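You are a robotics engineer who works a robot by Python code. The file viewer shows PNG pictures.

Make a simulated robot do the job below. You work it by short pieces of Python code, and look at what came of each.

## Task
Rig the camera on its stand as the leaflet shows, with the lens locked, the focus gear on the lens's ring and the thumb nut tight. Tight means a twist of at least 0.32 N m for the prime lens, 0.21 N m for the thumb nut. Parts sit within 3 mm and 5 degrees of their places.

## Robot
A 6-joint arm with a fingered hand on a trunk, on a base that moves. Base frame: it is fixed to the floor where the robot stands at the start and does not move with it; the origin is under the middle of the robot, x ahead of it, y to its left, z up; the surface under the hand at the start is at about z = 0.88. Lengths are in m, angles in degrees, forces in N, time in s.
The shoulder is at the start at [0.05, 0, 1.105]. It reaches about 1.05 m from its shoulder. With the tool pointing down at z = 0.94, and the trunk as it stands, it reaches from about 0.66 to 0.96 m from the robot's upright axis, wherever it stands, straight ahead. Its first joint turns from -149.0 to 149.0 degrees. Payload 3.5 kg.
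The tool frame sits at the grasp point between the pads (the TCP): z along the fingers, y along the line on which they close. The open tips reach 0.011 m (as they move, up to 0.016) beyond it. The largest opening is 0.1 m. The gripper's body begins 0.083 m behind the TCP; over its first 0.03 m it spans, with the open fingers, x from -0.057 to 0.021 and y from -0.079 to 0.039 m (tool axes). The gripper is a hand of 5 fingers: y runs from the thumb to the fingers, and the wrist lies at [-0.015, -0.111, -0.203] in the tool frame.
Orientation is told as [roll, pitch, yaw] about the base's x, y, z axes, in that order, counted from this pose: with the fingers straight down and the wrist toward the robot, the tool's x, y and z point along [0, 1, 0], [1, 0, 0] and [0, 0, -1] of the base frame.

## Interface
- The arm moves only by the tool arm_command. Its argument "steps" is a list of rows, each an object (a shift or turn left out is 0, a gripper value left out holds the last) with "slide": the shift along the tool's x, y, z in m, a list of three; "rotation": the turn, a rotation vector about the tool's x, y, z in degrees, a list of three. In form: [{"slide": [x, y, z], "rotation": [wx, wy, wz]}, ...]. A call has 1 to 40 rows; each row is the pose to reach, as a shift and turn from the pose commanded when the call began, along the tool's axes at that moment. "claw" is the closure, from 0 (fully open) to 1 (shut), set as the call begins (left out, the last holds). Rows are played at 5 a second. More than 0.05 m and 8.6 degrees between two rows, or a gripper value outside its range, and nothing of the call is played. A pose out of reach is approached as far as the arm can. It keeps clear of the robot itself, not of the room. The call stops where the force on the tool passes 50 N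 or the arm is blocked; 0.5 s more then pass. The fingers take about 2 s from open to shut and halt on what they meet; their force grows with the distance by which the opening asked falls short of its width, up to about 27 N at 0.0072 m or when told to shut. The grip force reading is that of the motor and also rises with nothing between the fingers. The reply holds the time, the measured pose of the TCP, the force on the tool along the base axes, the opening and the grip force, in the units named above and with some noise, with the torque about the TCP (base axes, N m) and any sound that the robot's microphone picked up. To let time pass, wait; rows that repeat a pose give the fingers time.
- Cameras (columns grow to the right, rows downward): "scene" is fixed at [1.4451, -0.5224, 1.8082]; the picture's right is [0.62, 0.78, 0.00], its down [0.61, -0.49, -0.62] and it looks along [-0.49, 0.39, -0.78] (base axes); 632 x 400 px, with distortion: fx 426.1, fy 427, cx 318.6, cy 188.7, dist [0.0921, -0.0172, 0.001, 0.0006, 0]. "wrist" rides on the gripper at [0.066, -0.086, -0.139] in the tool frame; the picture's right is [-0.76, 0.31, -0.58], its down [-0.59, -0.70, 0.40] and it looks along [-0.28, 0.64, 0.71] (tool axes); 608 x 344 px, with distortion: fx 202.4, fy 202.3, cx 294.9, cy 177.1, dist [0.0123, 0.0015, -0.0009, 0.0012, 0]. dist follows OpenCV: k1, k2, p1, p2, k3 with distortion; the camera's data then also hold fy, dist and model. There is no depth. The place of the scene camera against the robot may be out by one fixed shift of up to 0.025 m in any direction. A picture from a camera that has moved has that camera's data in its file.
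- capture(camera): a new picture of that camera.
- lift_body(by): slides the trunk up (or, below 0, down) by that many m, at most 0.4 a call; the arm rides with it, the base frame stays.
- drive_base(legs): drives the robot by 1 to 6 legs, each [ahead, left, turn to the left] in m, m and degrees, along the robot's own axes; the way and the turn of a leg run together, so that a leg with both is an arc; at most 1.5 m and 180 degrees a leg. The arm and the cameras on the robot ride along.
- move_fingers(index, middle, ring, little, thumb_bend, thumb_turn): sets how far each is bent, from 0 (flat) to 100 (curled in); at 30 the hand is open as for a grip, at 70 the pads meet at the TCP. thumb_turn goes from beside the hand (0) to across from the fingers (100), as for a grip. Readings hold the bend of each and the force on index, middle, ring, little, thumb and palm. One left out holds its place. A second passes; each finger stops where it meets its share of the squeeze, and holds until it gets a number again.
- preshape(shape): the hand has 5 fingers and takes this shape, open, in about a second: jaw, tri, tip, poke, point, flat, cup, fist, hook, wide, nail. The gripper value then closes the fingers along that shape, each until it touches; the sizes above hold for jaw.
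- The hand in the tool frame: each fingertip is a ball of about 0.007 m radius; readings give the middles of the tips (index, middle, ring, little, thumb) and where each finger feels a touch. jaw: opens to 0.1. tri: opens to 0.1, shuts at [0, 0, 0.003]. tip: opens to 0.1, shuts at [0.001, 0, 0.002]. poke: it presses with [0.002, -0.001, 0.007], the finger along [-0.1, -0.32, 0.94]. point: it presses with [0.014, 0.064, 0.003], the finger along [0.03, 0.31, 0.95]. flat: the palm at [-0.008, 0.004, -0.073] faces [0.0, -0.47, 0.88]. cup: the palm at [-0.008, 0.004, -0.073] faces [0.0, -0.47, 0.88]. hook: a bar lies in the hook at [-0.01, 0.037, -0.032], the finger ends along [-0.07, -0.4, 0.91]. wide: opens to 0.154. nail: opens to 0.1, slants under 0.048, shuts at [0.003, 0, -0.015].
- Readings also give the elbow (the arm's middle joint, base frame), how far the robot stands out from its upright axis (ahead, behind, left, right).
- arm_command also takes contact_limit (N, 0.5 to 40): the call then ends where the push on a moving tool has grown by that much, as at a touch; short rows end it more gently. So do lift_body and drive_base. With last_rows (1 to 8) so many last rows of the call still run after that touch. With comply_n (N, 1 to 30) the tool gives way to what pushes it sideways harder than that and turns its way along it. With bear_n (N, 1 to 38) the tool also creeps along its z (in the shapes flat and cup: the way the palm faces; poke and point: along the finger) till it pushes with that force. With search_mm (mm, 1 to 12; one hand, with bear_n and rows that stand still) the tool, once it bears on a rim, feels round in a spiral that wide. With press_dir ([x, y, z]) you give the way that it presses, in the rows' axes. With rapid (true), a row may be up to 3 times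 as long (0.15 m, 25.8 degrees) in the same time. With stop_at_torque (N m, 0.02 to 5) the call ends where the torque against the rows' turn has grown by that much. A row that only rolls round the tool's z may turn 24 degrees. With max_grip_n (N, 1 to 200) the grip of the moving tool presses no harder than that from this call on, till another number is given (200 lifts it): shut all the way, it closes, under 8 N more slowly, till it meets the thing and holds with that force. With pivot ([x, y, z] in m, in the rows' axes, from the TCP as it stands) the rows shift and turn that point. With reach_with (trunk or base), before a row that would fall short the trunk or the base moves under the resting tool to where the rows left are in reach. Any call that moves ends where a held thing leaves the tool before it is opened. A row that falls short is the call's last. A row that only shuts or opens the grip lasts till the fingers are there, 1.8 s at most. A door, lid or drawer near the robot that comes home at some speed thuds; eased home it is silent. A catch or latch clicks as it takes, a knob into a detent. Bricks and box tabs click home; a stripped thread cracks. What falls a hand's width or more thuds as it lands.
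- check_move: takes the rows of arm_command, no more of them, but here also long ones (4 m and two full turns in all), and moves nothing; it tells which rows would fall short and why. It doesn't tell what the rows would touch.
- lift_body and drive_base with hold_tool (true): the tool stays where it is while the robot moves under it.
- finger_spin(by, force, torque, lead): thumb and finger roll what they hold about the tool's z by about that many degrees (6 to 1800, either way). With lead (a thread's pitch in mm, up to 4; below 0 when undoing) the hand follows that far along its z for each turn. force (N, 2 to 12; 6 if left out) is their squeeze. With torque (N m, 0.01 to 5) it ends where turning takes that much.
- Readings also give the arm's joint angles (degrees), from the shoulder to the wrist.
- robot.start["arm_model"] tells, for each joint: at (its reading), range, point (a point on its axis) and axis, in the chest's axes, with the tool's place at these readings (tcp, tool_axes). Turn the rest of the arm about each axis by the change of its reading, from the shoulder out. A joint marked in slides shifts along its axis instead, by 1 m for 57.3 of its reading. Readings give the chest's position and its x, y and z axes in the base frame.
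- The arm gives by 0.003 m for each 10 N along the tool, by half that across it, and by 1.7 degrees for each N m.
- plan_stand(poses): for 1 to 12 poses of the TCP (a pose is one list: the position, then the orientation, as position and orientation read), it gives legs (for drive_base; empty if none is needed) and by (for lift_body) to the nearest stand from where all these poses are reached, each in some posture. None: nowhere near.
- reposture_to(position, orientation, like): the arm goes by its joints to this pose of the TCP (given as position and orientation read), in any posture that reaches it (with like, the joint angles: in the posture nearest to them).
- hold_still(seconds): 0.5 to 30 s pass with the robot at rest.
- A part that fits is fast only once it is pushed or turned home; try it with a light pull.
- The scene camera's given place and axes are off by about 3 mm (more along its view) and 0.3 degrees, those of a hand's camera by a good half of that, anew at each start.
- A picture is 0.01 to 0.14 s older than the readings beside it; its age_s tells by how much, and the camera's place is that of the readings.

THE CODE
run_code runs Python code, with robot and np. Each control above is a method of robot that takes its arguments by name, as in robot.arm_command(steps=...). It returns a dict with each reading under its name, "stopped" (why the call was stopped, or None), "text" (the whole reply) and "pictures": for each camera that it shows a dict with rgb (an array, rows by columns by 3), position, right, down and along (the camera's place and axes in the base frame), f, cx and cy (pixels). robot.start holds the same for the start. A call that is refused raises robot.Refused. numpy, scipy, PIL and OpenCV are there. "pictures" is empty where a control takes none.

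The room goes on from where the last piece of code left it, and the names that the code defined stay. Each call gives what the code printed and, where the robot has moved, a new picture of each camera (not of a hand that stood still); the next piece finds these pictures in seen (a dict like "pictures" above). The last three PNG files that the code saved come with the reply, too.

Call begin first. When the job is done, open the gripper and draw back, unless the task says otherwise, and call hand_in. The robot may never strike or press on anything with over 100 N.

Request:
begin()

```text
The code runs in /workdir/runs/start0.
t: 0.0
position: [0.7272, 0.1585, 1.2617]
orientation: [-0.2, 0.0, 0.0]
contact_force: [0.1, -0.9, 0.2]
torque: [0.03, -0.02, -0.02]
gripper_width: 0.0999
finger_force: 0.0
shape: jaw
bend: [30.0, 30.0, 30.0, 30.0, 30.0, 98.0]
finger forces: [0.1, 0.0, 0.1, 0.0, 0.0, 0.0]
fingertips: [[0.0064, 0.0546, 0.0002], [-0.0108, 0.0564, 0.0033], [-0.0283, 0.057, -0.0009], [-0.0426, 0.0526, -0.0211], [-0.0002, -0.0578, 0.0023]]
joint angles: [-14.3, 121.7, 0.0, 11.7, -8.6, -85.6, 12.1]
elbow: [0.5293, 0.1238, 1.4128]
trunk travel left (down, up): [-0.6, 0.11]
robot x, y, heading: [-0.0006, -0.0015, -0.2]
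stands out: [0.797, 0.31, 0.31, 0.31]
chest position: [0.0016, 0.001, 1.1043]
chest axes: [[1.0, 0.0, -0.0008], [0.0, 1.0, -0.001], [0.0008, 0.001, 1.0]]
at 0 s; pictures: scene, wrist
```

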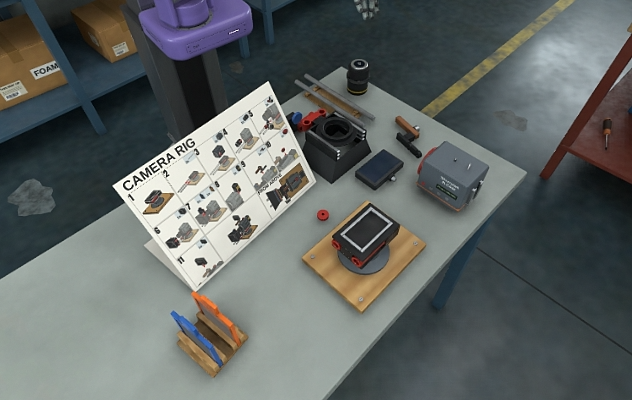

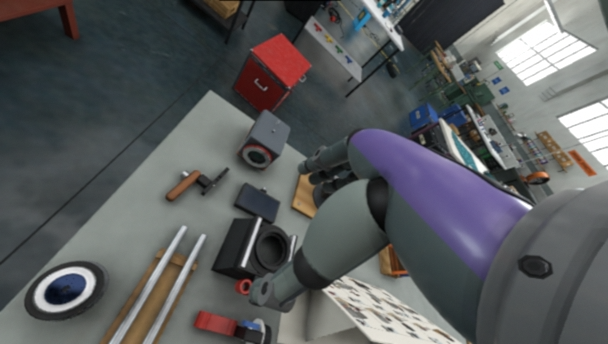

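```python
from PIL import Image
import cv2
s=robot.start
print(s.keys())
for k,v in s['pictures'].items():
    print(k,{a:b for a,b in v.items() if a!='rgb'})
print(s['arm_model'])
im=s['pictures']['scene']['rgb']
def crop(im,x0,y0,x1,y1,sc,name):
    I=Image.fromarray(im[y0:y1,x0:x1]).resize((int((x1-x0)*sc),int((y1-y0)*sc)),Image.LANCZOS); I.save(name)
crop(im,100,70,330,300,5,'a.png')
crop(im,270,40,520,320,4.5,'b.png')
```

```text
dict_keys(['stopped', 'text', 't', 'position', 'orientation', 'contact_force', 'torque', 'gripper_width', 'finger_force', 'shape', 'bend', 'finger forces', 'fingertips', 'joint angles', 'elbow', 'trunk travel left (down, up)', 'robot x, y, heading', 'stands out', 'chest position', 'chest axes', 'pictures', 'arm_model'])
scene {'position': array([ 1.4451, -0.5224,  1.8082]), 'right': array([0.6226, 0.7826, 0.    ]), 'down': array([ 0.6138, -0.4883, -0.6203]), 'along': array([-0.4854,  0.3862, -0.7844]), 'f': 426.1, 'cx': 318.6, 'cy': 188.7, 'fy': 427.0, 'dist': array([ 0.0921, -0.0172,  0.001 ,  0.0006,  0.    ]), 'model': 'radial', 'age_s': 0.035}
wrist {'position': array([0.6413, 0.2256, 1.3997]), 'right': array([ 0.3067, -0.7557,  0.5786]), 'down': array([-0.7033, -0.5896, -0.3973]), 'along': array([ 0.6414, -0.285 , -0.7124]), 'f': 202.4, 'cx': 294.9, 'cy': 177.1, 'fy': 202.3, 'dist': array([ 0.0123,  0.0015, -0.0009,  0.0012,  0.    ]), 'model': 'radial', 'age_s': 0.02}
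{'at': [-14.28, 121.71, 0.0, 11.72, -8.56, -85.62, 12.14], 'range': [[-147.0, 147.0], [38.0, 138.0], [0.0, 0.0], [0.0, 19.0], [-164.0, 164.0], [-115.0, 115.0], [-172.0, 172.0]], 'point': [[0.0492, -0.001, -0.1296], [0.0491, -0.0011, 0.0004], [0.3457, 0.0742, 0.1899], [0.5308, 0.1212, 0.3081], [0.5308, 0.1212, 0.3081], [0.6132, 0.1421, 0.3608], [0.6523, 0.1422, 0.3089]], 'axis': [[0.0008, 0.001, -1.0], [0.2466, -0.9691, -0.0008], [0.0, 0.0, 0.0], [0.824, 0.2093, 0.5265], [0.824, 0.2093, 0.5265], [0.168, -0.9777, 0.1257], [0.6025, 0.0009, -0.7981]], 'slides': [False, False, False, True, False, False, False], 'tcp': [0.7245, 0.1573, 0.158], 'tool_axes': [[-0.0001, 1.0, 0.001], [1.0, 0.0001, 0.0008], [0.0008, 0.001, -1.0]]}
at 0 s; pictures: a.png, b.png
```

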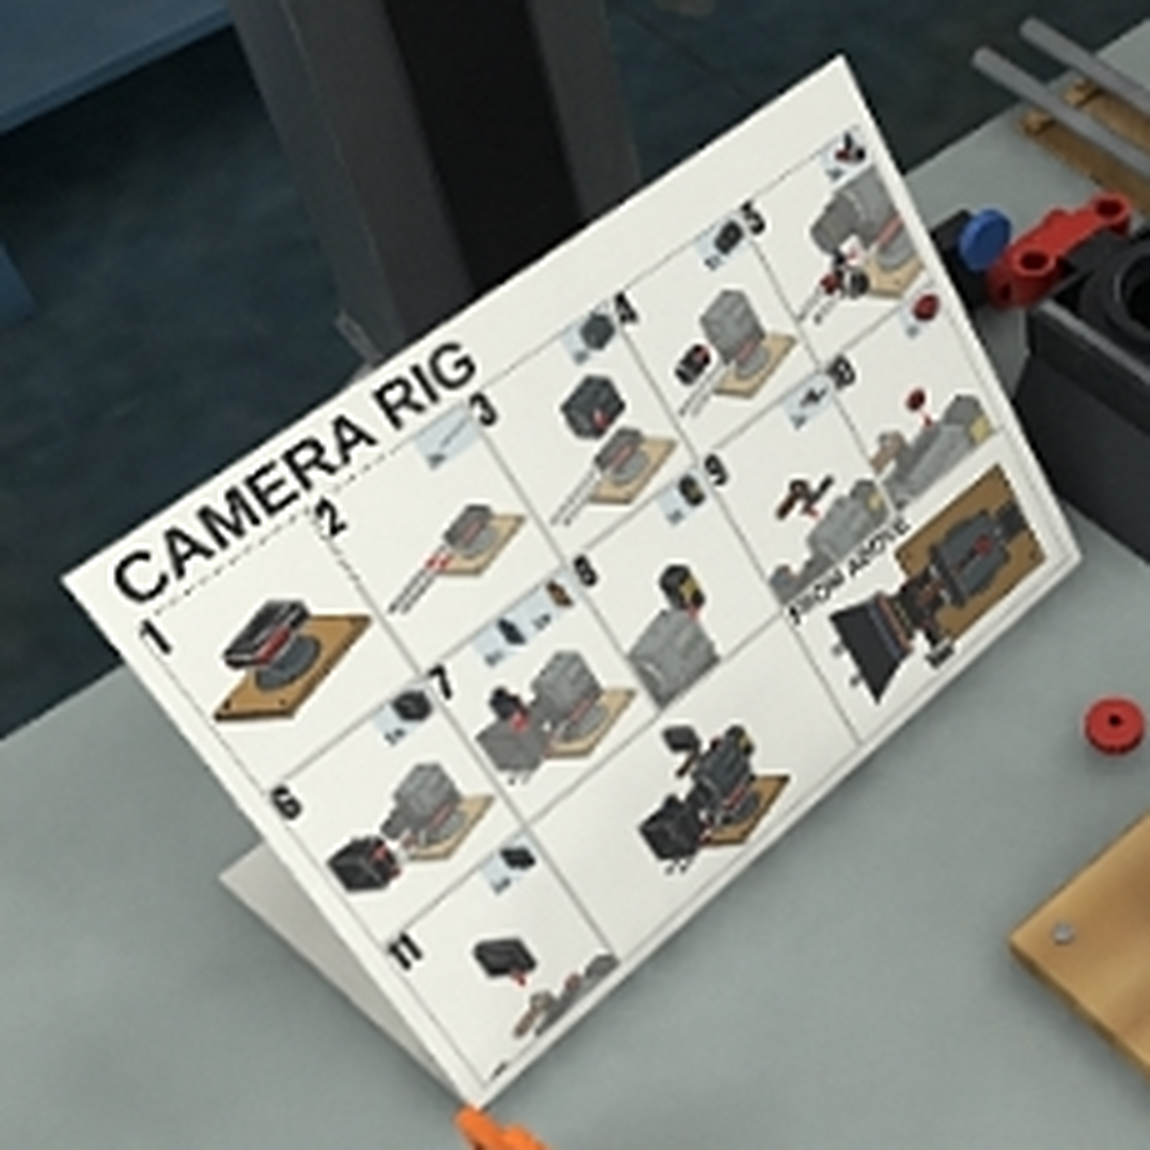

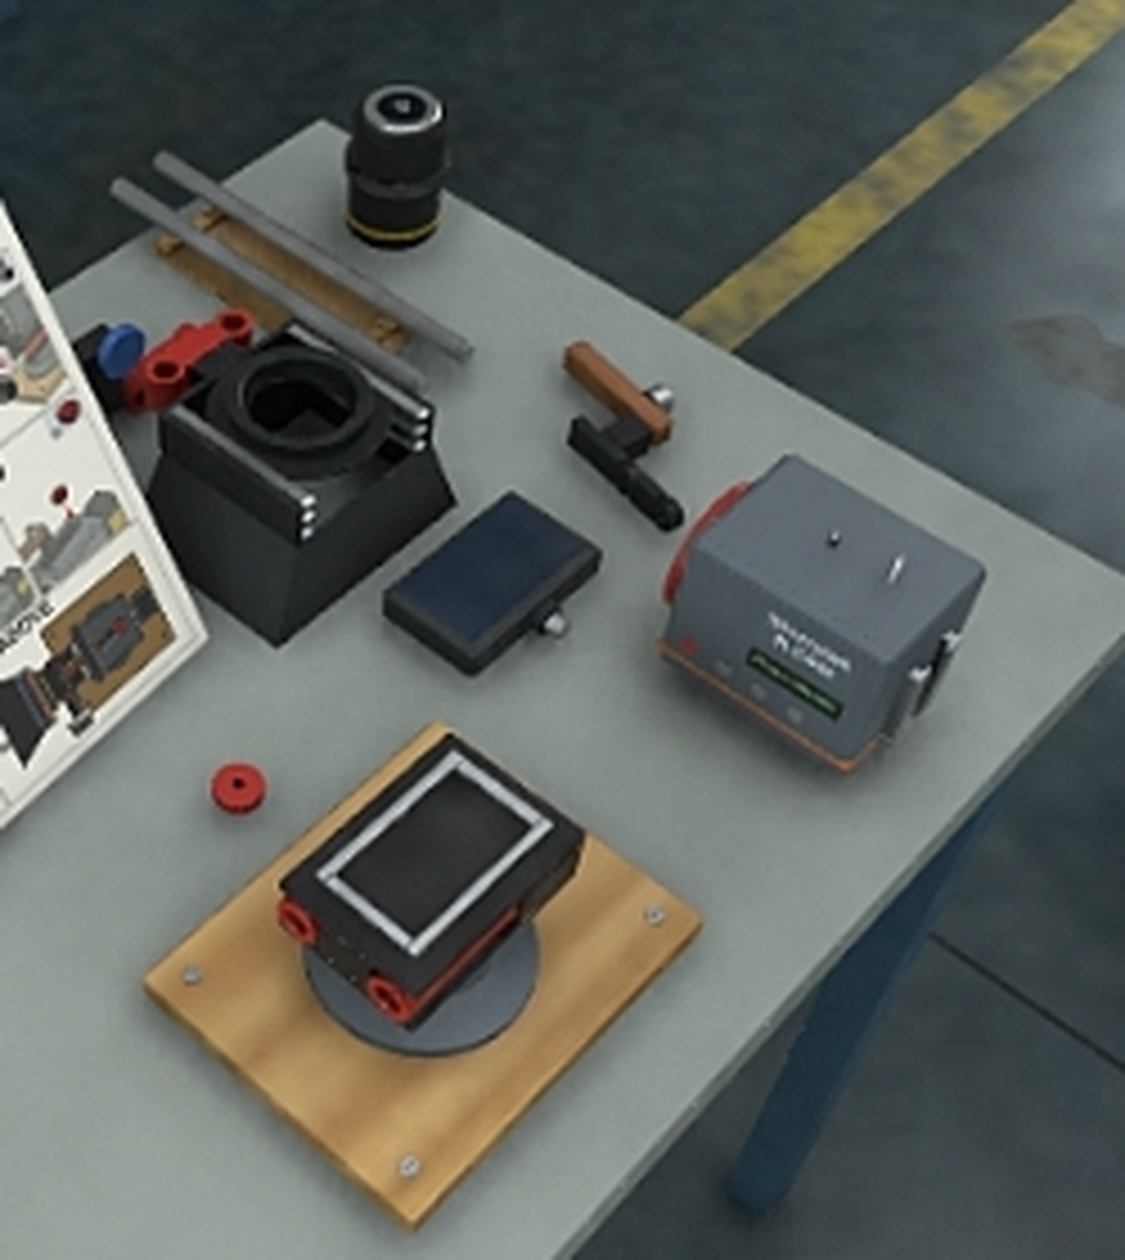

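```python
import time
from scipy.spatial.transform import Rotation as Rot
np.set_printoptions(precision=4,suppress=True,linewidth=160)
def camK(c): return np.array([[c['f'],0,c['cx']],[0,c.get('fy',c['f']),c['cy']],[0,0,1.]])
def camR(c):
    R=np.array([c['right'],c['down'],c['along']]).T
    U,_,Vt=np.linalg.svd(R); return U@Vt
def ray(c,u,v):
    p=cv2.undistortPoints(np.array([[[u,v]]],float),camK(c),np.array(c['dist'],float))[0,0]
    d=camR(c)@np.array([p[0],p[1],1]); return np.array(c['position'],float),d/np.linalg.norm(d)
def onz(c,u,v,z):
    o,d=ray(c,u,v); return o+d*(z-o[2])/d[2]
def proj(c,P):
    P=np.atleast_2d(np.array(P,float)); Q=(P-c['position'])@camR(c)
    uv,_=cv2.projectPoints(Q,np.zeros(3),np.zeros(3),camK(c),np.array(c['dist'],float)); return uv[:,0]
def tri(obs):
    A=np.zeros((3,3));b=np.zeros(3)
    for c,u,v in obs:
        o,d=ray(c,u,v); M=np.eye(3)-np.outer(d,d); A+=M;b+=M@o
    P=np.linalg.solve(A,b)
    return P,[np.round(proj(c,P)[0]-[u,v],1) for c,u,v in obs]
S0=s['pictures']['scene'];W0=s['pictures']['wrist']
for n,(u,v) in dict(tabc1=(341,66),tabc2=(526,173),leafBL=(195,290),leafBR=(316,181),leafback=(144,245),nut=(323,216),b1=(302,259),b2=(361,311),b3=(426,245),b4=(368,201),lens=(357,90),mb=(332,183),mon=(375,189),cam=(458,211),filt=(213,375),filt2=(249,338),filt3=(178,342),handle=(408,140),tabedge=(0,262),tabfar=(325,399)).items():
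    print(n,onz(S0,u,v,0.88))
```

```text
tabc1 [0.4851 0.3432 0.88  ]
tabc2 [1.1882 0.4242 0.88  ]
leafBL [ 0.9258 -0.4749  0.88  ]
leafBR [ 0.8445 -0.0539  0.88  ]
leafback [ 0.7399 -0.5148  0.88  ]
nut [ 0.9497 -0.1134  0.88  ]
b1 [ 1.0169 -0.2337  0.88  ]
b2 [ 1.2037 -0.2085  0.88  ]
b3 [1.1775 0.0332 0.88  ]
b4 [0.9872 0.013  0.88  ]
lens [0.6194 0.3001 0.88  ]
mb [ 0.8782 -0.0233  0.88  ]
mon [0.9688 0.0563 0.88  ]
cam [1.1584 0.1761 0.88  ]
filt [ 1.1137 -0.5331  0.88  ]
filt2 [ 1.0972 -0.4372  0.88  ]
filt3 [ 1.009  -0.5582  0.88  ]
handle [0.8923 0.2641 0.88  ]
tabedge [ 0.5747 -0.789   0.88  ]
tabfar [ 1.2904 -0.3834  0.88  ]
at 0 s; pictures: none, as the robot has not moved
```

```python
from scipy.optimize import least_squares
import pickle, os
BL=onz(S0,100+478/5,70+1105/5,0.88);BR=onz(S0,100+1082/5,70+558/5,0.88)
e=(BR-BL)/np.linalg.norm(BR-BL)
def hitplane(c,u,v,p,n):
    o,d=ray(c,u,v); return o+d*((p-o)@n)/(d@n)
TL=hitplane(S0,100+62/5,70+579/5,BL,e);TR=hitplane(S0,100+841/5,70+55/5,BR,e)
print(BL,BR,TL,TR,np.linalg.norm(BR-BL),np.linalg.norm(TL-BL),np.linalg.norm(TR-BR),np.degrees(np.arctan2(e[1],e[0])))
R0=np.array([[0,1,0],[1,0,0],[0,0,-1.]]).T
def o2R(o): return Rot.from_euler('xyz',o,degrees=True).as_matrix()@R0
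def R2o(R): return Rot.from_matrix(R@R0.T).as_euler('xyz',degrees=True)
def rv(v): return Rot.from_rotvec(np.radians(np.array(v,float))).as_matrix()
def Rz(a): return rv([0,0,a])
def unit(v): v=np.array(v,float); return v/np.linalg.norm(v)
r=robot.capture(camera='wrist')
print(r.keys()); print(r['text'])
Rt=o2R(r['orientation']); w=r['pictures']['wrist']
print(Rt.T@(w['position']-r['position'])); print(Rt.T@camR(w))
print(robot.check_move(steps=[{'slide':[0.1,0,0.1]}])['text'])
print([a for a in dir(robot) if not a.startswith('_')])
```

```text
[ 0.9289 -0.475   0.88  ] [ 0.8469 -0.0544  0.88  ] [ 0.7654 -0.5069  1.133 ] [ 0.6953 -0.084   1.1464] 0.4285263702859628 0.30290234713276126 0.3079734494368902 101.02714682944492
dict_keys(['stopped', 'text', 'taken', 'pictures'])
taken
Traceback (most recent call last):
  File "code3", line 18, in <module>
    Rt=o2R(r['orientation']); w=r['pictures']['wrist']
           ~^^^^^^^^^^^^^^^
KeyError: 'orientation'
at 0 s; pictures: none, as the robot has not moved
```

```python
w=r['pictures']['wrist']
r=robot.hold_still(seconds=0.5)
print(r['text'])
Rt=o2R(r['orientation'])
print(Rt.T@(w['position']-r['position'])); print(Rt.T@camR(w))
Rt=o2R(s['orientation'])
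print(Rt.T@(W0['position']-s['position'])); print(Rt.T@camR(W0))
print(robot.check_move(steps=[{'slide':[0.1,0,0.1]}]))
print([a for a in dir(robot) if not a.startswith('_')])
```

```text
t: 0.5
position: [0.727, 0.1582, 1.2617]
orientation: [-0.2, 0.1, 0.0]
contact_force: [-0.3, -0.1, 0.1]
mean force: [-0.4, -0.37, 0.1]
torque: [0.01, 0.03, 0.04]
gripper_width: 0.0999
finger_force: 0.1
shape: jaw
bend: [30.0, 30.0, 30.0, 30.0, 30.0, 98.0]
finger forces: [0.0, 0.1, 0.0, 0.0, 0.0, 0.1]
fingertips: [[0.0064, 0.0546, 0.0002], [-0.0108, 0.0564, 0.0033], [-0.0283, 0.057, -0.0009], [-0.0426, 0.0526, -0.0211], [-0.0002, -0.0578, 0.0023]]
joint angles: [-14.3, 121.7, 0.0, 11.7, -8.6, -85.7, 12.1]
elbow: [0.5293, 0.1238, 1.4128]
trunk travel left (down, up): [-0.6, 0.11]
robot x, y, heading: [-0.0006, -0.0015, -0.2]
stands out: [0.797, 0.31, 0.31, 0.31]
chest position: [0.0016, 0.001, 1.1043]
chest axes: [[1.0, 0.0, -0.0008], [0.0, 1.0, -0.001], [0.0008, 0.001, 1.0]]
[ 0.0669 -0.0859 -0.1381]
[[-0.7578 -0.5882 -0.2825]
 [ 0.3057 -0.7026  0.6426]
 [-0.5765  0.4006  0.7122]]
[ 0.0666 -0.0859 -0.1382]
[[-0.7578 -0.5882 -0.2825]
 [ 0.3067 -0.7033  0.6414]
 [-0.5759  0.3993  0.7133]]
{'stopped': None, 'text': 'every row is in reach\nfingertips at the last pose, as now bent (base frame): [[0.781, 0.265, 1.162], [0.783, 0.248, 1.158], [0.783, 0.231, 1.162], [0.779, 0.216, 1.183], [0.668, 0.259, 1.159]]', 'every row is in reach': '', 'fingertips at the last pose, as now bent (base frame)': [[0.781, 0.265, 1.162], [0.783, 0.248, 1.158], [0.783, 0.231, 1.162], [0.779, 0.216, 1.183], [0.668, 0.259, 1.159]], 'pictures': {}}
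['Refused', 'start']
at 1 s; pictures: scene, wrist
```

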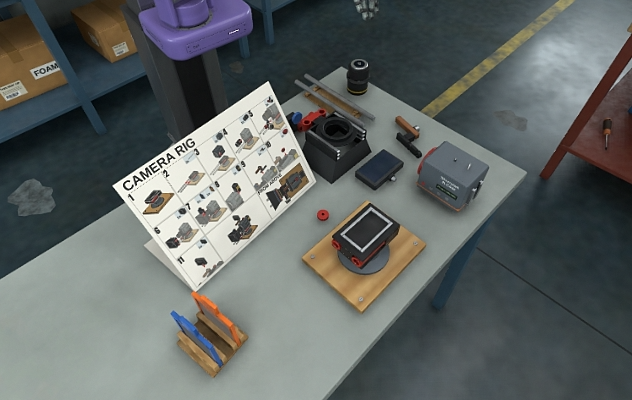

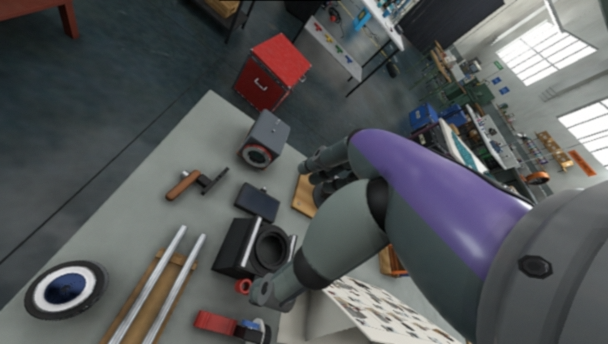

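```python
lib=r'''
from PIL import Image, ImageDraw
import cv2, pickle, os
from scipy.spatial.transform import Rotation as Rot
CAMP=np.array([0.0667,-0.0859,-0.1382])
CAMR=np.array([[-0.7578,-0.5882,-0.2825],[0.3062,-0.703,0.642],[-0.5762,0.40,0.7128]]);_U,_,_V=np.linalg.svd(CAMR);CAMR=_U@_V
WR=np.array([-0.015,-0.111,-0.203])
class G: pass
def upd(r,reset=False):
    if 'position' in r:
        g.r=r; g.P=np.array(r['position'],float); g.R=o2R(r['orientation'])
        if reset or r.get('stopped'): g.cP=g.P.copy(); g.cR=g.R.copy()
    if r.get('pictures'): g.pics=r['pictures']
    return r
def show(r=None,extra=False):
    r=r or g.r
    print('t',r['t'],'P',r['position'],'o',r['orientation'],'F',r.get('mean force',r['contact_force']),'T',r['torque'],'w',r['gripper_width'],'gf',r['finger_force'],'stop:',r['stopped'])
    known=('t:','position','orientation','contact_force','mean force','torque:','gripper_width','finger_force','shape:','bend:','finger forces','fingertips','joint angles','elbow','trunk travel','robot x','stands out','chest ')
    for l in r['text'].split('\n'):
        if not l.startswith(known) and l.strip(): print('   >',l)
    if extra:
        for k in ('shape','bend','finger forces','fingertips','joint angles','trunk travel left (down, up)','robot x, y, heading'): print('   ',k,r.get(k))
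def mkrows(poses,P0=None,Rr=None):
    P0=g.cP if P0 is None else P0; Rr=g.cR if Rr is None else Rr
    return [{'slide':[float(x) for x in Rr.T@(P-P0)],'rotation':[float(x) for x in Rot.from_matrix(Rr.T@R).as_rotvec(degrees=True)]} for P,R in poses]
def interp(P0,Ra,P1,Rb,ds=0.03,da=6,pivot=None):
    w=Rot.from_matrix(Ra.T@Rb).as_rotvec(degrees=True)
    n=int(max(1,np.ceil(np.linalg.norm(P1-P0)/ds-1e-9),np.ceil(np.linalg.norm(w)/da-1e-9)))
    pv=np.zeros(3) if pivot is None else np.array(pivot,float)
    a=P0+Ra@pv;b=P1+Rb@pv
    while True:
        out=[]
        for i in range(1,n+1):
            R=Ra@rv(w*i/n); out.append((a+(b-a)*i/n-R@pv,R))
        pts=np.array([P0]+[p for p,_ in out])
        if np.linalg.norm(np.diff(pts,axis=0),axis=1).max()<=max(ds,0.045)+1e-9: return out
        n+=1
def play(poses,**kw):
    r=None
    for i in range(0,len(poses),40):
        ch=poses[i:i+40]
        r=robot.arm_command(steps=mkrows(ch),**kw); 
        g.cP,g.cR=ch[-1][0].copy(),ch[-1][1].copy()
        upd(r,reset=any(k in kw for k in('comply_n','bear_n')))
        if r['stopped']: break
    return r
def goto(P=None,R=None,ds=0.03,da=6,pivot=None,hold=0,quiet=False,check=True,**kw):
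    P=g.cP if P is None else np.array(P,float); R=g.cR if R is None else R
    poses=interp(g.cP,g.cR,P,R,ds,da,pivot); poses+= [poses[-1]]*hold
    if check and 'reach_with' not in kw:
        sub=poses if len(poses)<=40 else [poses[int(i)] for i in np.linspace(0,len(poses)-1,40)]
        c=robot.check_move(steps=mkrows(sub))
        if not c['text'].startswith('every row is in reach'): raise RuntimeError('unreachable: '+c['text'])
    r=play(poses,**kw)
    if not quiet or r['stopped']: show(r)
    return r
def rel(d,**kw): return goto(g.cP+np.array(d,float),**kw)
def sync(t=0.5): return upd(robot.hold_still(seconds=t),reset=True)
def still(t=0.6): return upd(robot.hold_still(seconds=t))
def snap(name,cam='wrist',n=1):
    ims=[];ps=[];Rs=[]
    for i in range(n):
        c=robot.capture(camera=cam)['pictures'][cam]; ims.append(c['rgb'].astype(np.float32)); ps.append(c['position']); Rs.append(camR(c))
    c=dict(c); c['rgb']=np.clip(np.mean(ims,0)+0.5,0,255).astype(np.uint8); c['position']=np.mean(ps,0)
    Rm=np.mean(Rs,0); c['right'],c['down'],c['along']=Rm.T
    c['tP']=g.P.copy(); c['tR']=g.R.copy(); c['base']=g.r['robot x, y, heading']
    g.snaps[name]=c; os.makedirs('snaps',exist_ok=True); pickle.dump(c,open('snaps/%s.pkl'%name,'wb')); return c
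def gam(im,gm):
    if gm==1: return im
    return (255*(np.clip(im,0,255)/255.)**gm).astype(np.uint8)
def vcam(c,target,span=0.2,size=900,up=(0,0,1),aspect=1.0):
    """virtual pinhole camera at c's place, looking at target"""
    o=np.array(c['position'],float); z=np.array(target,float)-o; D=np.linalg.norm(z); z/=D
    x=np.cross(z,up)
    if np.linalg.norm(x)<1e-3: x=np.cross(z,[1,0,0])
    x=unit(x); y=np.cross(z,x); f=size*D/span; W=size;H=int(size*aspect)
    u,v=np.meshgrid(np.arange(W),np.arange(H)); d=np.stack([(u-W/2)/f,(v-H/2)/f,np.ones(u.shape)],-1)@np.array([x,y,z])
    im=sample(c,d@camR(c))
    return dict(rgb=im,position=o,right=x,down=y,along=z,f=f,fy=f,cx=W/2,cy=H/2,dist=np.zeros(5))
def sample(c,Q):
    z=np.where(Q[...,2]>1e-4,Q[...,2],1e-4); x=Q[...,0]/z;y=Q[...,1]/z;r2=x*x+y*y;k1,k2,p1,p2,k3=c['dist']
    k=1+k1*r2+k2*r2*r2; xd=x*k+2*p1*x*y+p2*(r2+2*x*x); yd=y*k+p1*(r2+2*y*y)+2*p2*x*y
    mx=np.where(r2<5,xd*c['f']+c['cx'],-9).astype(np.float32); my=np.where(r2<5,yd*c.get('fy',c['f'])+c['cy'],-9).astype(np.float32)
    return cv2.remap(c['rgb'],mx,my,cv2.INTER_CUBIC,borderValue=(255,0,255))
def ortho(c,o,ex,ey,xr,yr,res):
    """picture on plane o+x*ex+y*ey; x to the right, y up"""
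    xs=np.arange(xr[0],xr[1],res); ys=np.arange(yr[1],yr[0],-res); X,Y=np.meshgrid(xs,ys)
    P=np.array(o,float)+X[...,None]*np.array(ex,float)+Y[...,None]*np.array(ey,float)
    return sample(c,(P-c['position'])@camR(c))
def grid(im,xr,yr,res,step=0.01,lab=2):
    I=Image.fromarray(im).convert('RGB'); d=ImageDraw.Draw(I,'RGBA')
    for k in range(int(np.ceil(xr[0]/step)),int(np.floor(xr[1]/step))+1):
        u=(k*step-xr[0])/res; d.line([(u,0),(u,I.size[1])],fill=(0,255,255,70 if k%lab==0 else 30))
        if k%lab==0: d.text((u+2,2),'%d'%round(k*step*1000),fill=(255,255,0,255))
    for k in range(int(np.ceil(yr[0]/step)),int(np.floor(yr[1]/step))+1):
        v=(yr[1]-k*step)/res; d.line([(0,v),(I.size[0],v)],fill=(0,255,255,70 if k%lab==0 else 30))
        if k%lab==0: d.text((2,v+1),'%d'%round(k*step*1000),fill=(255,255,0,255))
    return np.array(I)
def save(im,name='a.png'): Image.fromarray(im).save(name)
def tile(ims,cols=2):
    h=max(i.shape[0] for i in ims);w=max(i.shape[1] for i in ims);rows=(len(ims)+cols-1)//cols
    T=np.zeros((rows*h,cols*w,3),np.uint8)
    for k,i in enumerate(ims): T[k//cols*h:k//cols*h+i.shape[0],k%cols*w:k%cols*w+i.shape[1]]=i
    return T
def big(c,sc=2,gm=1): return gam(cv2.resize(c['rgb'],None,fx=sc,fy=sc,interpolation=cv2.INTER_CUBIC),gm)
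def campose(target,dist,R,px=(200,150)):
    """TCP position such that target shows at pixel px, dist away from the camera"""
    d=unit([(px[0]-294.9)/202.4,(px[1]-177.1)/202.3,1]); return np.array(target,float)-R@(CAMP+CAMR@d*dist)
'''
open('lib.py','w').write(lib); exec(lib)
g=G(); g.snaps={}; upd(r,reset=True); g.cR=o2R([0,0,0])
g.snaps['S0']=S0;g.snaps['W0']=W0
snap('S1','scene',4)
goto([0.72,0.25,1.22],o2R([0,0,0])); snap('w1')
goto([0.72,0.22,1.25],o2R([0,0,-45])); snap('w2')
goto([0.72,0.18,1.25],o2R([0,0,45])); snap('w3')
save(tile([big(g.snaps[k],2,0.8) for k in('w1','w2','w3')],1))
```

```text
t 2.4 P [0.7191, 0.2474, 1.2206] o [-0.2, 0.1, 0.0] F [0.6, 0.9, -0.4] T [0.01, 0.01, -0.02] w 0.0999 gf 0.0 stop: None
   > joints allow a turn about the tool's z of: [70.0, -70.0]
t 4.4 P [0.7183, 0.2204, 1.251] o [0.0, 0.2, -45.0] F [0.2, -0.2, 0.0] T [-0.03, 0.02, -0.02] w 0.0999 gf 0.1 stop: None
   > joints allow a turn about the tool's z of: [20.0, -120.0]
t 7.8 P [0.7183, 0.1808, 1.2499] o [-0.1, 0.2, 45.1] F [-0.4, 0.1, -0.2] T [-0.01, 0.02, 0.02] w 0.0999 gf 0.0 stop: None
   > joints allow a turn about the tool's z of: [110.0, -20.0]
at 8 s; pictures: scene, wrist
```

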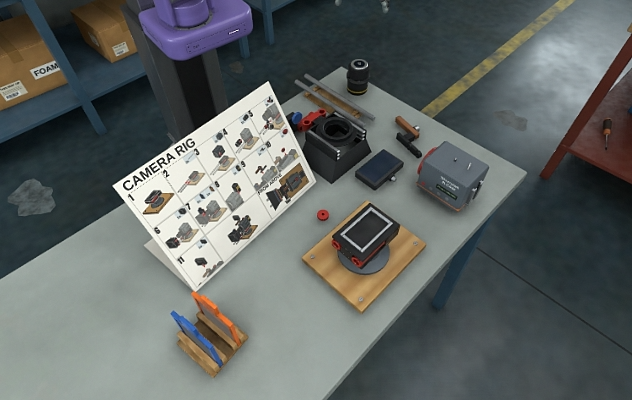

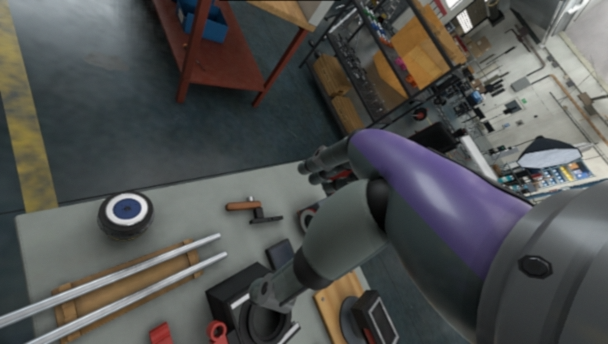

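View /workdir/runs/start0/a.png

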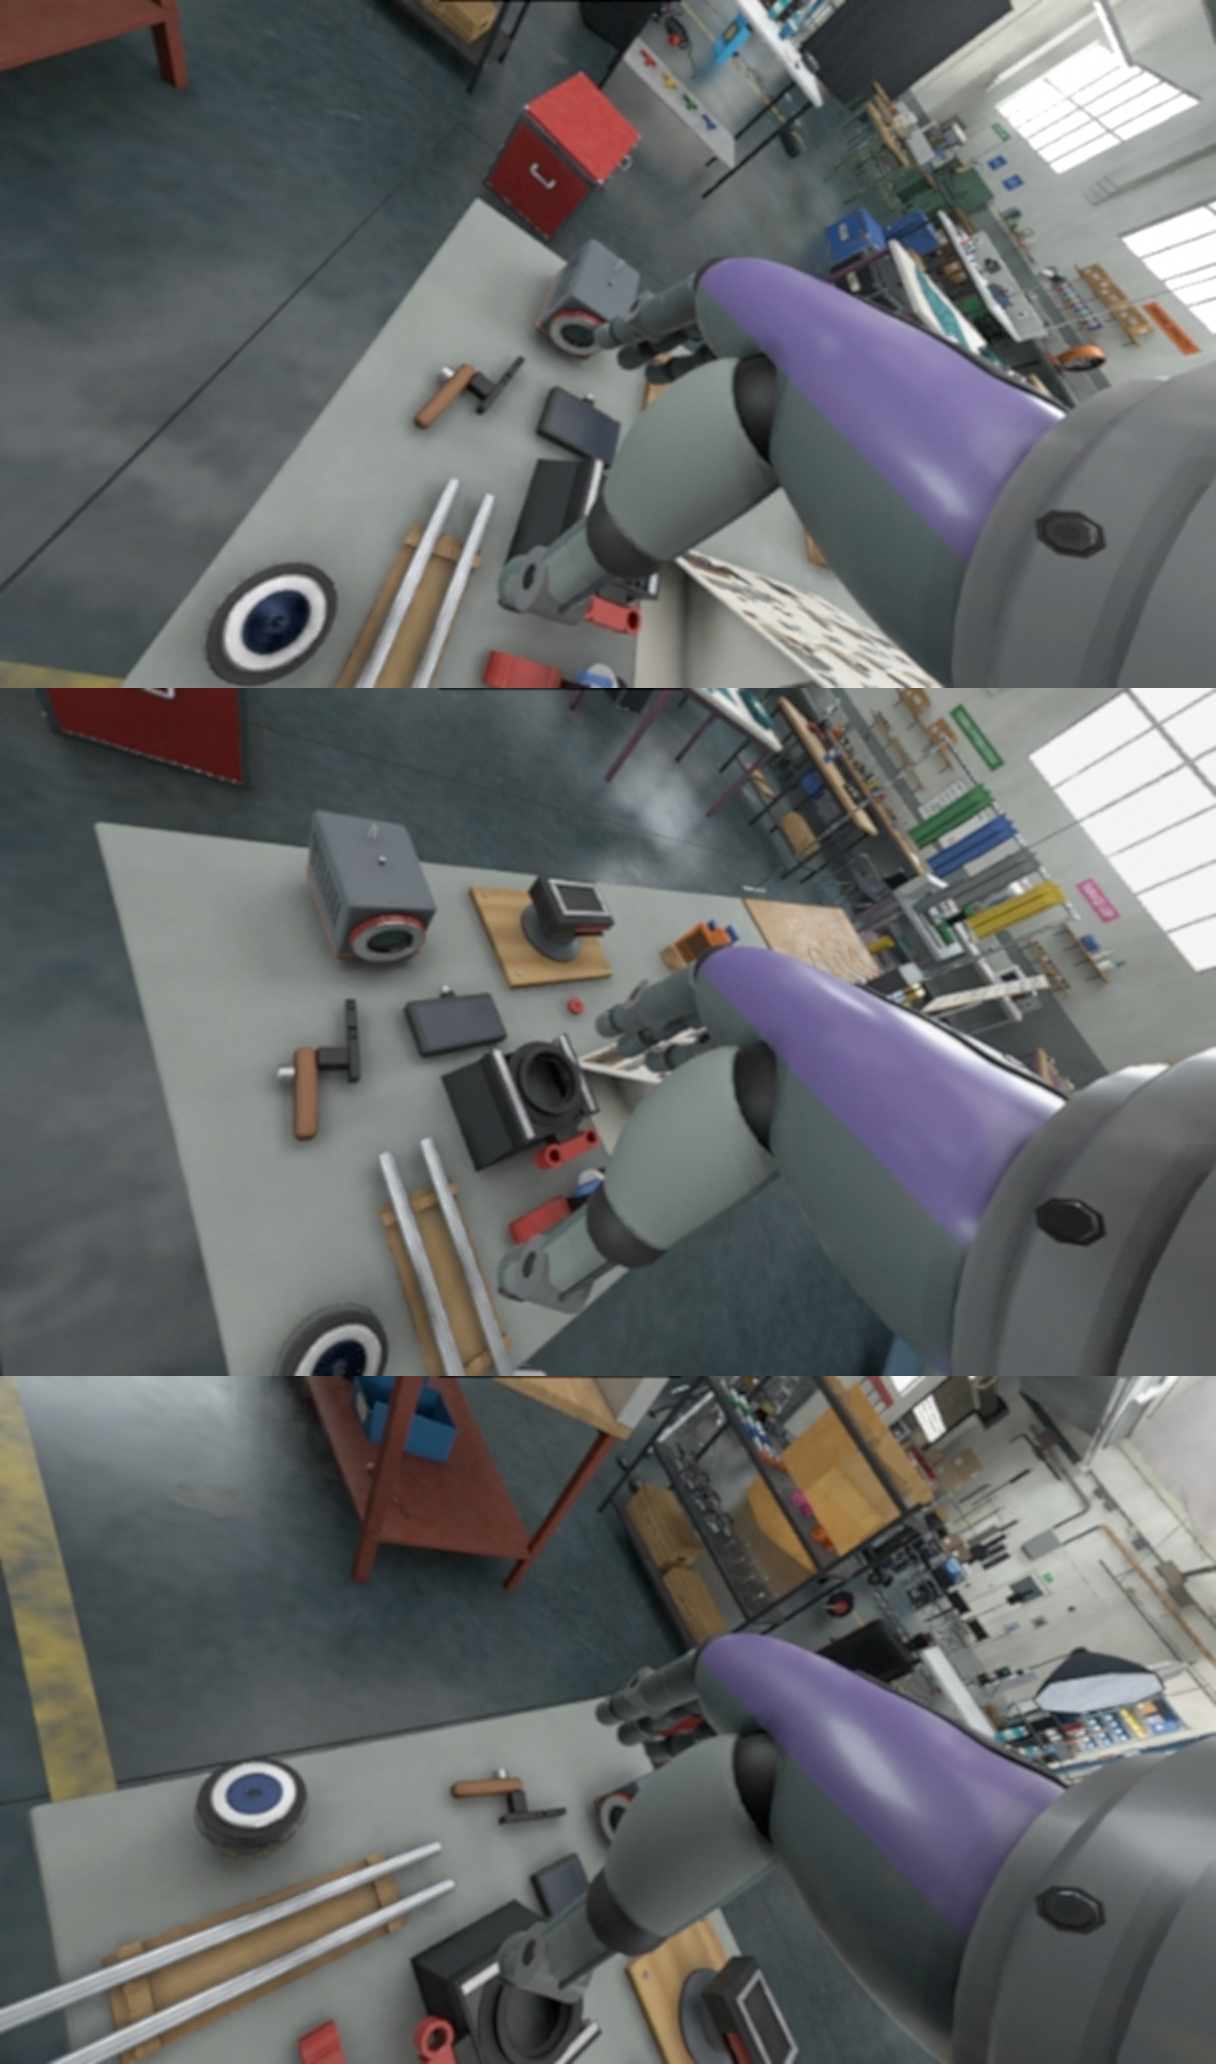

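```python
lib2=r'''
AM=robot.start['arm_model']
def fk_chest(q):
    T=np.eye(4); pts=[]
    for i in range(7):
        a=np.array(AM['axis'][i]);p=np.array(AM['point'][i]);d=q[i]-AM['at'][i];M=np.eye(4)
        pts.append((T@np.r_[p,1])[:3])
        if AM['slides'][i]: M[:3,3]=a*d/57.3
        elif np.linalg.norm(a)>0: M[:3,:3]=rv(unit(a)*d);M[:3,3]=p-M[:3,:3]@p
        T=T@M
    Rt=np.array(AM['tool_axes']).T;U,_,V=np.linalg.svd(Rt)
    return (T@np.r_[AM['tcp'],1])[:3],T[:3,:3]@U@V,pts
def ik(P,R,base=None,zc=None,flip=False):
    """base=(x,y,heading), zc chest height. returns q (7), ok"""
    base=g.r['robot x, y, heading'] if base is None else base; zc=g.r['chest position'][2] if zc is None else zc
    Rb=Rz(base[2]); Pc=Rb.T@(np.array(P)-[base[0],base[1],zc]); Rc=Rb.T@R
    w=Pc+Rc@WR-[0.049,0,0]; D=np.linalg.norm(w)
    q1=-np.degrees(np.arctan2(w[1],w[0])); el=np.degrees(np.arcsin(w[2]/D)); q4=11.72+(D-0.6845)*57.3
    a=w/D; b=np.array([np.sin(np.radians(-q1)),-np.cos(np.radians(-q1)),0]); c=np.cross(a,b)
    h=Rc@np.array([0,0.6025,0.7981]); n=np.cross(a,h); q6=np.degrees(np.arctan2(np.linalg.norm(n),a@h))
    n=unit(n)
    if not flip: n=-n;q6=-q6
    q5=np.degrees(np.arctan2(n@c,n@b))
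    q=[q1,90+el,0,q4,q5,q6,0]
    _,R1,_=fk_chest(q); q[6]=Rot.from_matrix(Rc@R1.T).as_rotvec(degrees=True)@h
    q=np.array(q); rg=np.array(AM['range']); ok=bool(np.all(q>=rg[:,0]-1e-6)&np.all(q<=rg[:,1]+1e-6))
    return np.round(q,1),ok
'''
open('lib2.py','w').write(lib2); exec(lib2)
print(g.r['joint angles'],ik(g.P,g.R),ik(g.P,g.R,flip=True))
r=upd(robot.lift_body(by=0.1),reset=True); show(r,True)
R=o2R([0,35,0]); P=campose([0.62,0.0,0.88],0.50,R,(200,150)); print(P,ik(P,R),P+R@WR)
goto(P,R); snap('w4')
save(big(g.snaps['w4'],2,0.8))
```

```text
[-8.6, 120.0, 0.0, 12.6, 20.8, -88.9, -31.1] (array([ -9.1, 119.8,   0. ,  12.8,  20.7, -88.7, -30.9]), True) (array([  -9.1,  119.8,    0. ,   12.8, -159.3,   88.7,  149.1]), True)
t 9.5 P [0.7192, 0.1804, 1.3504] o [0.0, 0.2, 44.9] F [-0.4, 0.8, 0.1] T [0.0, -0.01, 0.04] w 0.0999 gf 0.1 stop: None
    shape jaw
    bend [30.0, 30.0, 30.0, 30.0, 30.0, 98.0]
    finger forces [0.0, 0.1, 0.0, 0.0, 0.1, 0.1]
    fingertips [[0.0064, 0.0546, 0.0002], [-0.0108, 0.0564, 0.0033], [-0.0283, 0.057, -0.0009], [-0.0426, 0.0526, -0.0211], [-0.0002, -0.0578, 0.0023]]
    joint angles [-8.5, 120.0, 0.0, 12.6, 20.8, -89.0, -30.9]
    trunk travel left (down, up) [-0.7, 0.01]
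    robot x, y, heading [-0.0006, -0.0015, -0.2]
[ 0.6325 -0.1348  1.2124] (array([  13.5,  110.8,    0. ,   11. ,    0.5, -108.8,  -13.5]), True) [ 0.658  -0.1498  1.4424]
t 12.7 P [0.6305, -0.1363, 1.2134] o [0.1, 34.9, 0.3] F [0.1, -0.4, 0.0] T [-0.03, -0.02, 0.01] w 0.0999 gf 0.0 stop: None
   > joints allow a turn about the tool's z of: [60.0, -30.0]
at 13 s; pictures: scene, wrist, a.png
```

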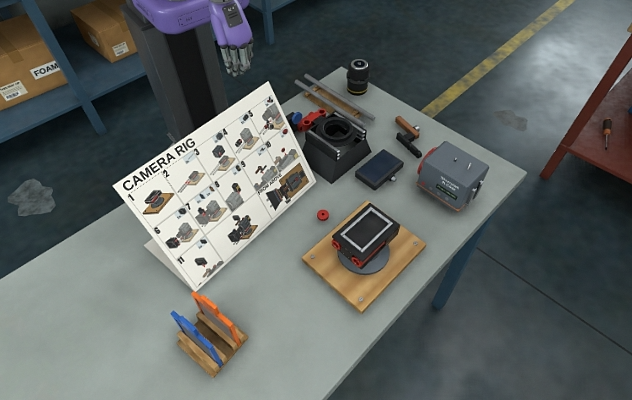

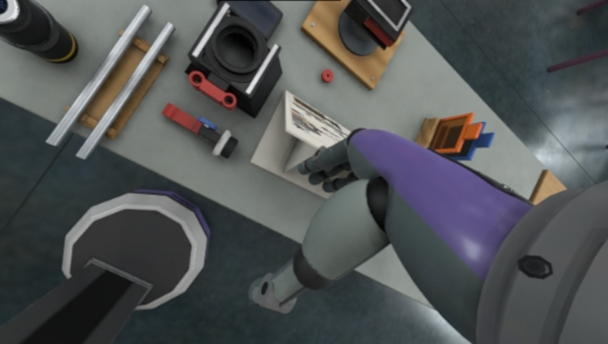

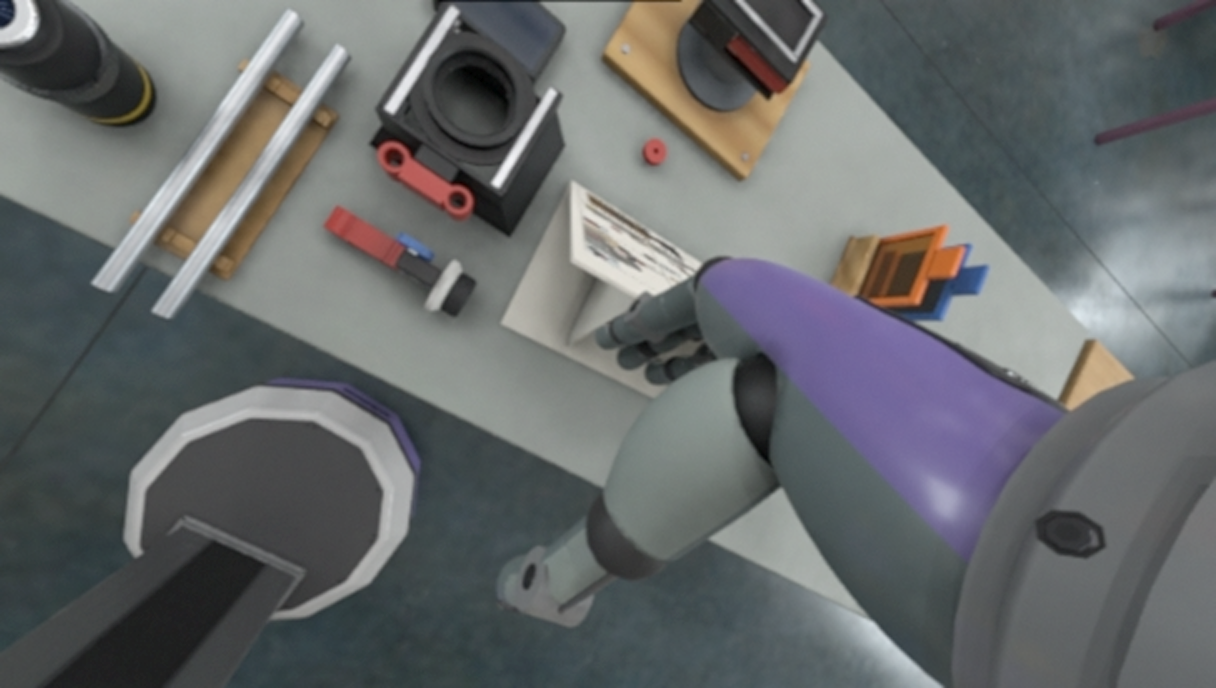

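```python
R=o2R([0,30,-70]); P=np.array([0.55,-0.35,1.25]); print(ik(P,R))
goto(P,R); snap('w5')
save(big(g.snaps['w5'],1.6,0.8))
```

```text
(array([  36. ,  114.6,    0. ,   10.7,   -4.1, -108.7,   32.2]), True)
t 16.0 P [0.5501, -0.3501, 1.2464] o [0.1, 30.2, -69.5] F [0.0, -0.9, -0.8] T [0.01, -0.02, 0.02] w 0.0999 gf 0.1 stop: None
   > joints allow a turn about the tool's z of: [20.0, -90.0]
at 16 s; pictures: scene, wrist, a.png
```

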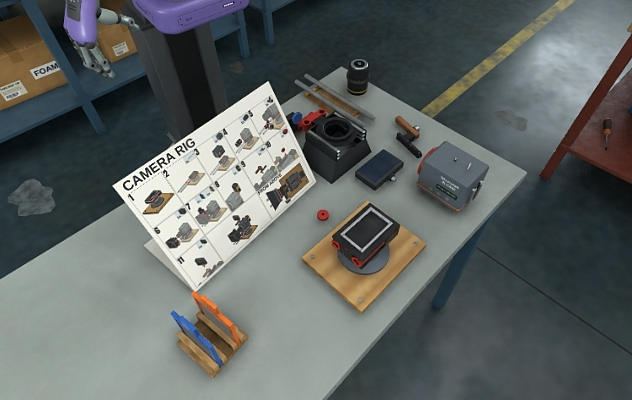

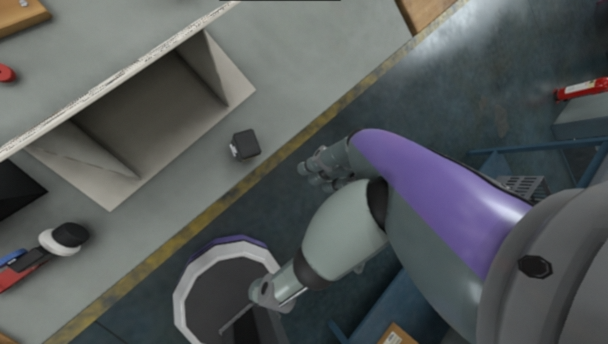

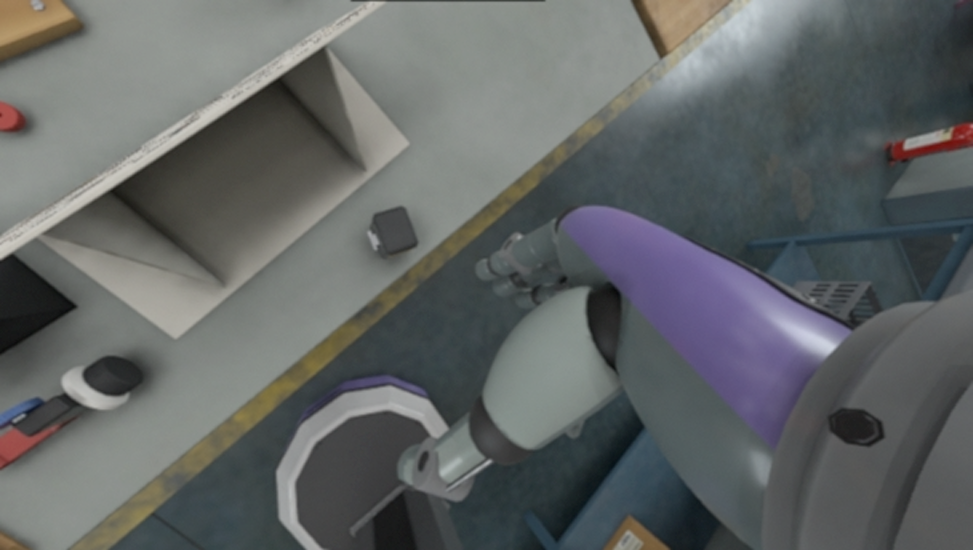

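```python
xr=(-1,3.5);yr=(-2.2,2.3);res=0.0075
ims=[grid(gam(ortho(g.snaps[k],[0,0,0],[1,0,0],[0,1,0],xr,yr,res),0.7),xr,yr,res,0.25,2) for k in('S1','w1','w2','w3')]
save(tile(ims,2))
```

```text
at 16 s; pictures: a.png
```

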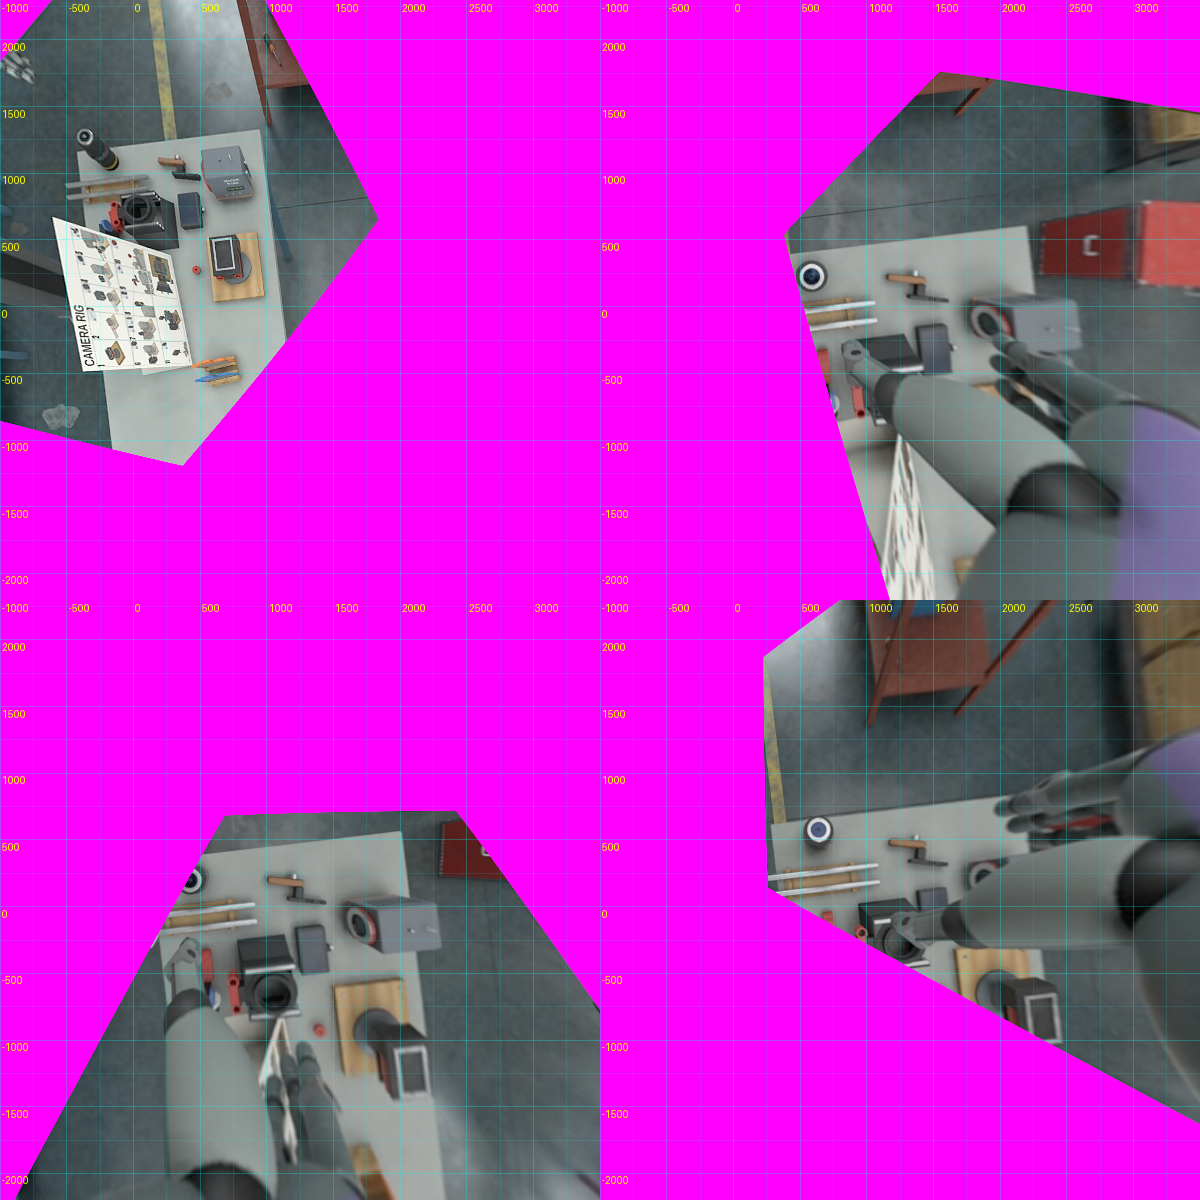

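```python
lib3=r'''
def drive(x,y,h=None,quiet=False,**kw):
    b=g.r['robot x, y, heading']; d=Rz(-b[2])@np.array([x-b[0],y-b[1],0]); legs=[]
    n=int(np.ceil(np.linalg.norm(d)/1.4))
    if np.linalg.norm(d)>0.003: legs+=[[float(d[0]/n),float(d[1]/n),0]]*n
    if h is not None:
        dh=(h-b[2]+180)%360-180
        if abs(dh)>0.5: legs.append([0,0,float(dh)])
    if not legs: return g.r
    r=upd(robot.drive_base(legs=legs,**kw),reset=True)
    if not quiet or r['stopped']: show(r); print('   base',r['robot x, y, heading'],r['stands out'])
    return r
def lift(z=None,by=None,**kw):
    by=z-g.r['chest position'][2] if by is None else by
    r=upd(robot.lift_body(by=float(by),**kw),reset=True); return r
'''
open('lib3.py','w').write(lib3); exec(lib3)
R=o2R([0,25,0]); P=np.array([0.56,0.0,1.25]); print(ik(P,R))
goto(P,R)
drive(0.0,0.85,-60)
snap('w6')
drive(0.75,0.86,-83.5)
snap('w7')
save(big(g.snaps['w7'],1.6,0.8))
```

```text
(array([   1.3,  119.1,    0. ,    5.1,    0.3, -107.1,   -1.4]), True)
t 19.5 P [0.5625, -0.0018, 1.2516] o [0.0, 24.7, 0.2] F [-0.2, -0.8, -0.7] T [0.01, 0.0, -0.03] w 0.0999 gf 0.1 stop: None
   > joints allow a turn about the tool's z of: [40.0, -40.0]
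t 26.5 P [0.2752, 0.347, 1.2528] o [0.1, 24.8, -61.5] F [-0.7, -0.3, -0.4] T [0.0, 0.01, -0.02] w 0.0999 gf 0.1 stop: None
   base [0.0072, 0.848, -61.7] [0.644, 0.333, 0.31, 0.314]
t 31.7 P [0.8168, 0.2994, 1.253] o [0.3, 24.7, -84.1] F [-0.1, 0.7, -0.4] T [-0.01, 0.0, 0.01] w 0.0999 gf 0.1 stop: None
   base [0.7609, 0.8586, -84.2] [0.644, 0.322, 0.315, 0.319]
at 32 s; pictures: scene, wrist, a.png
```

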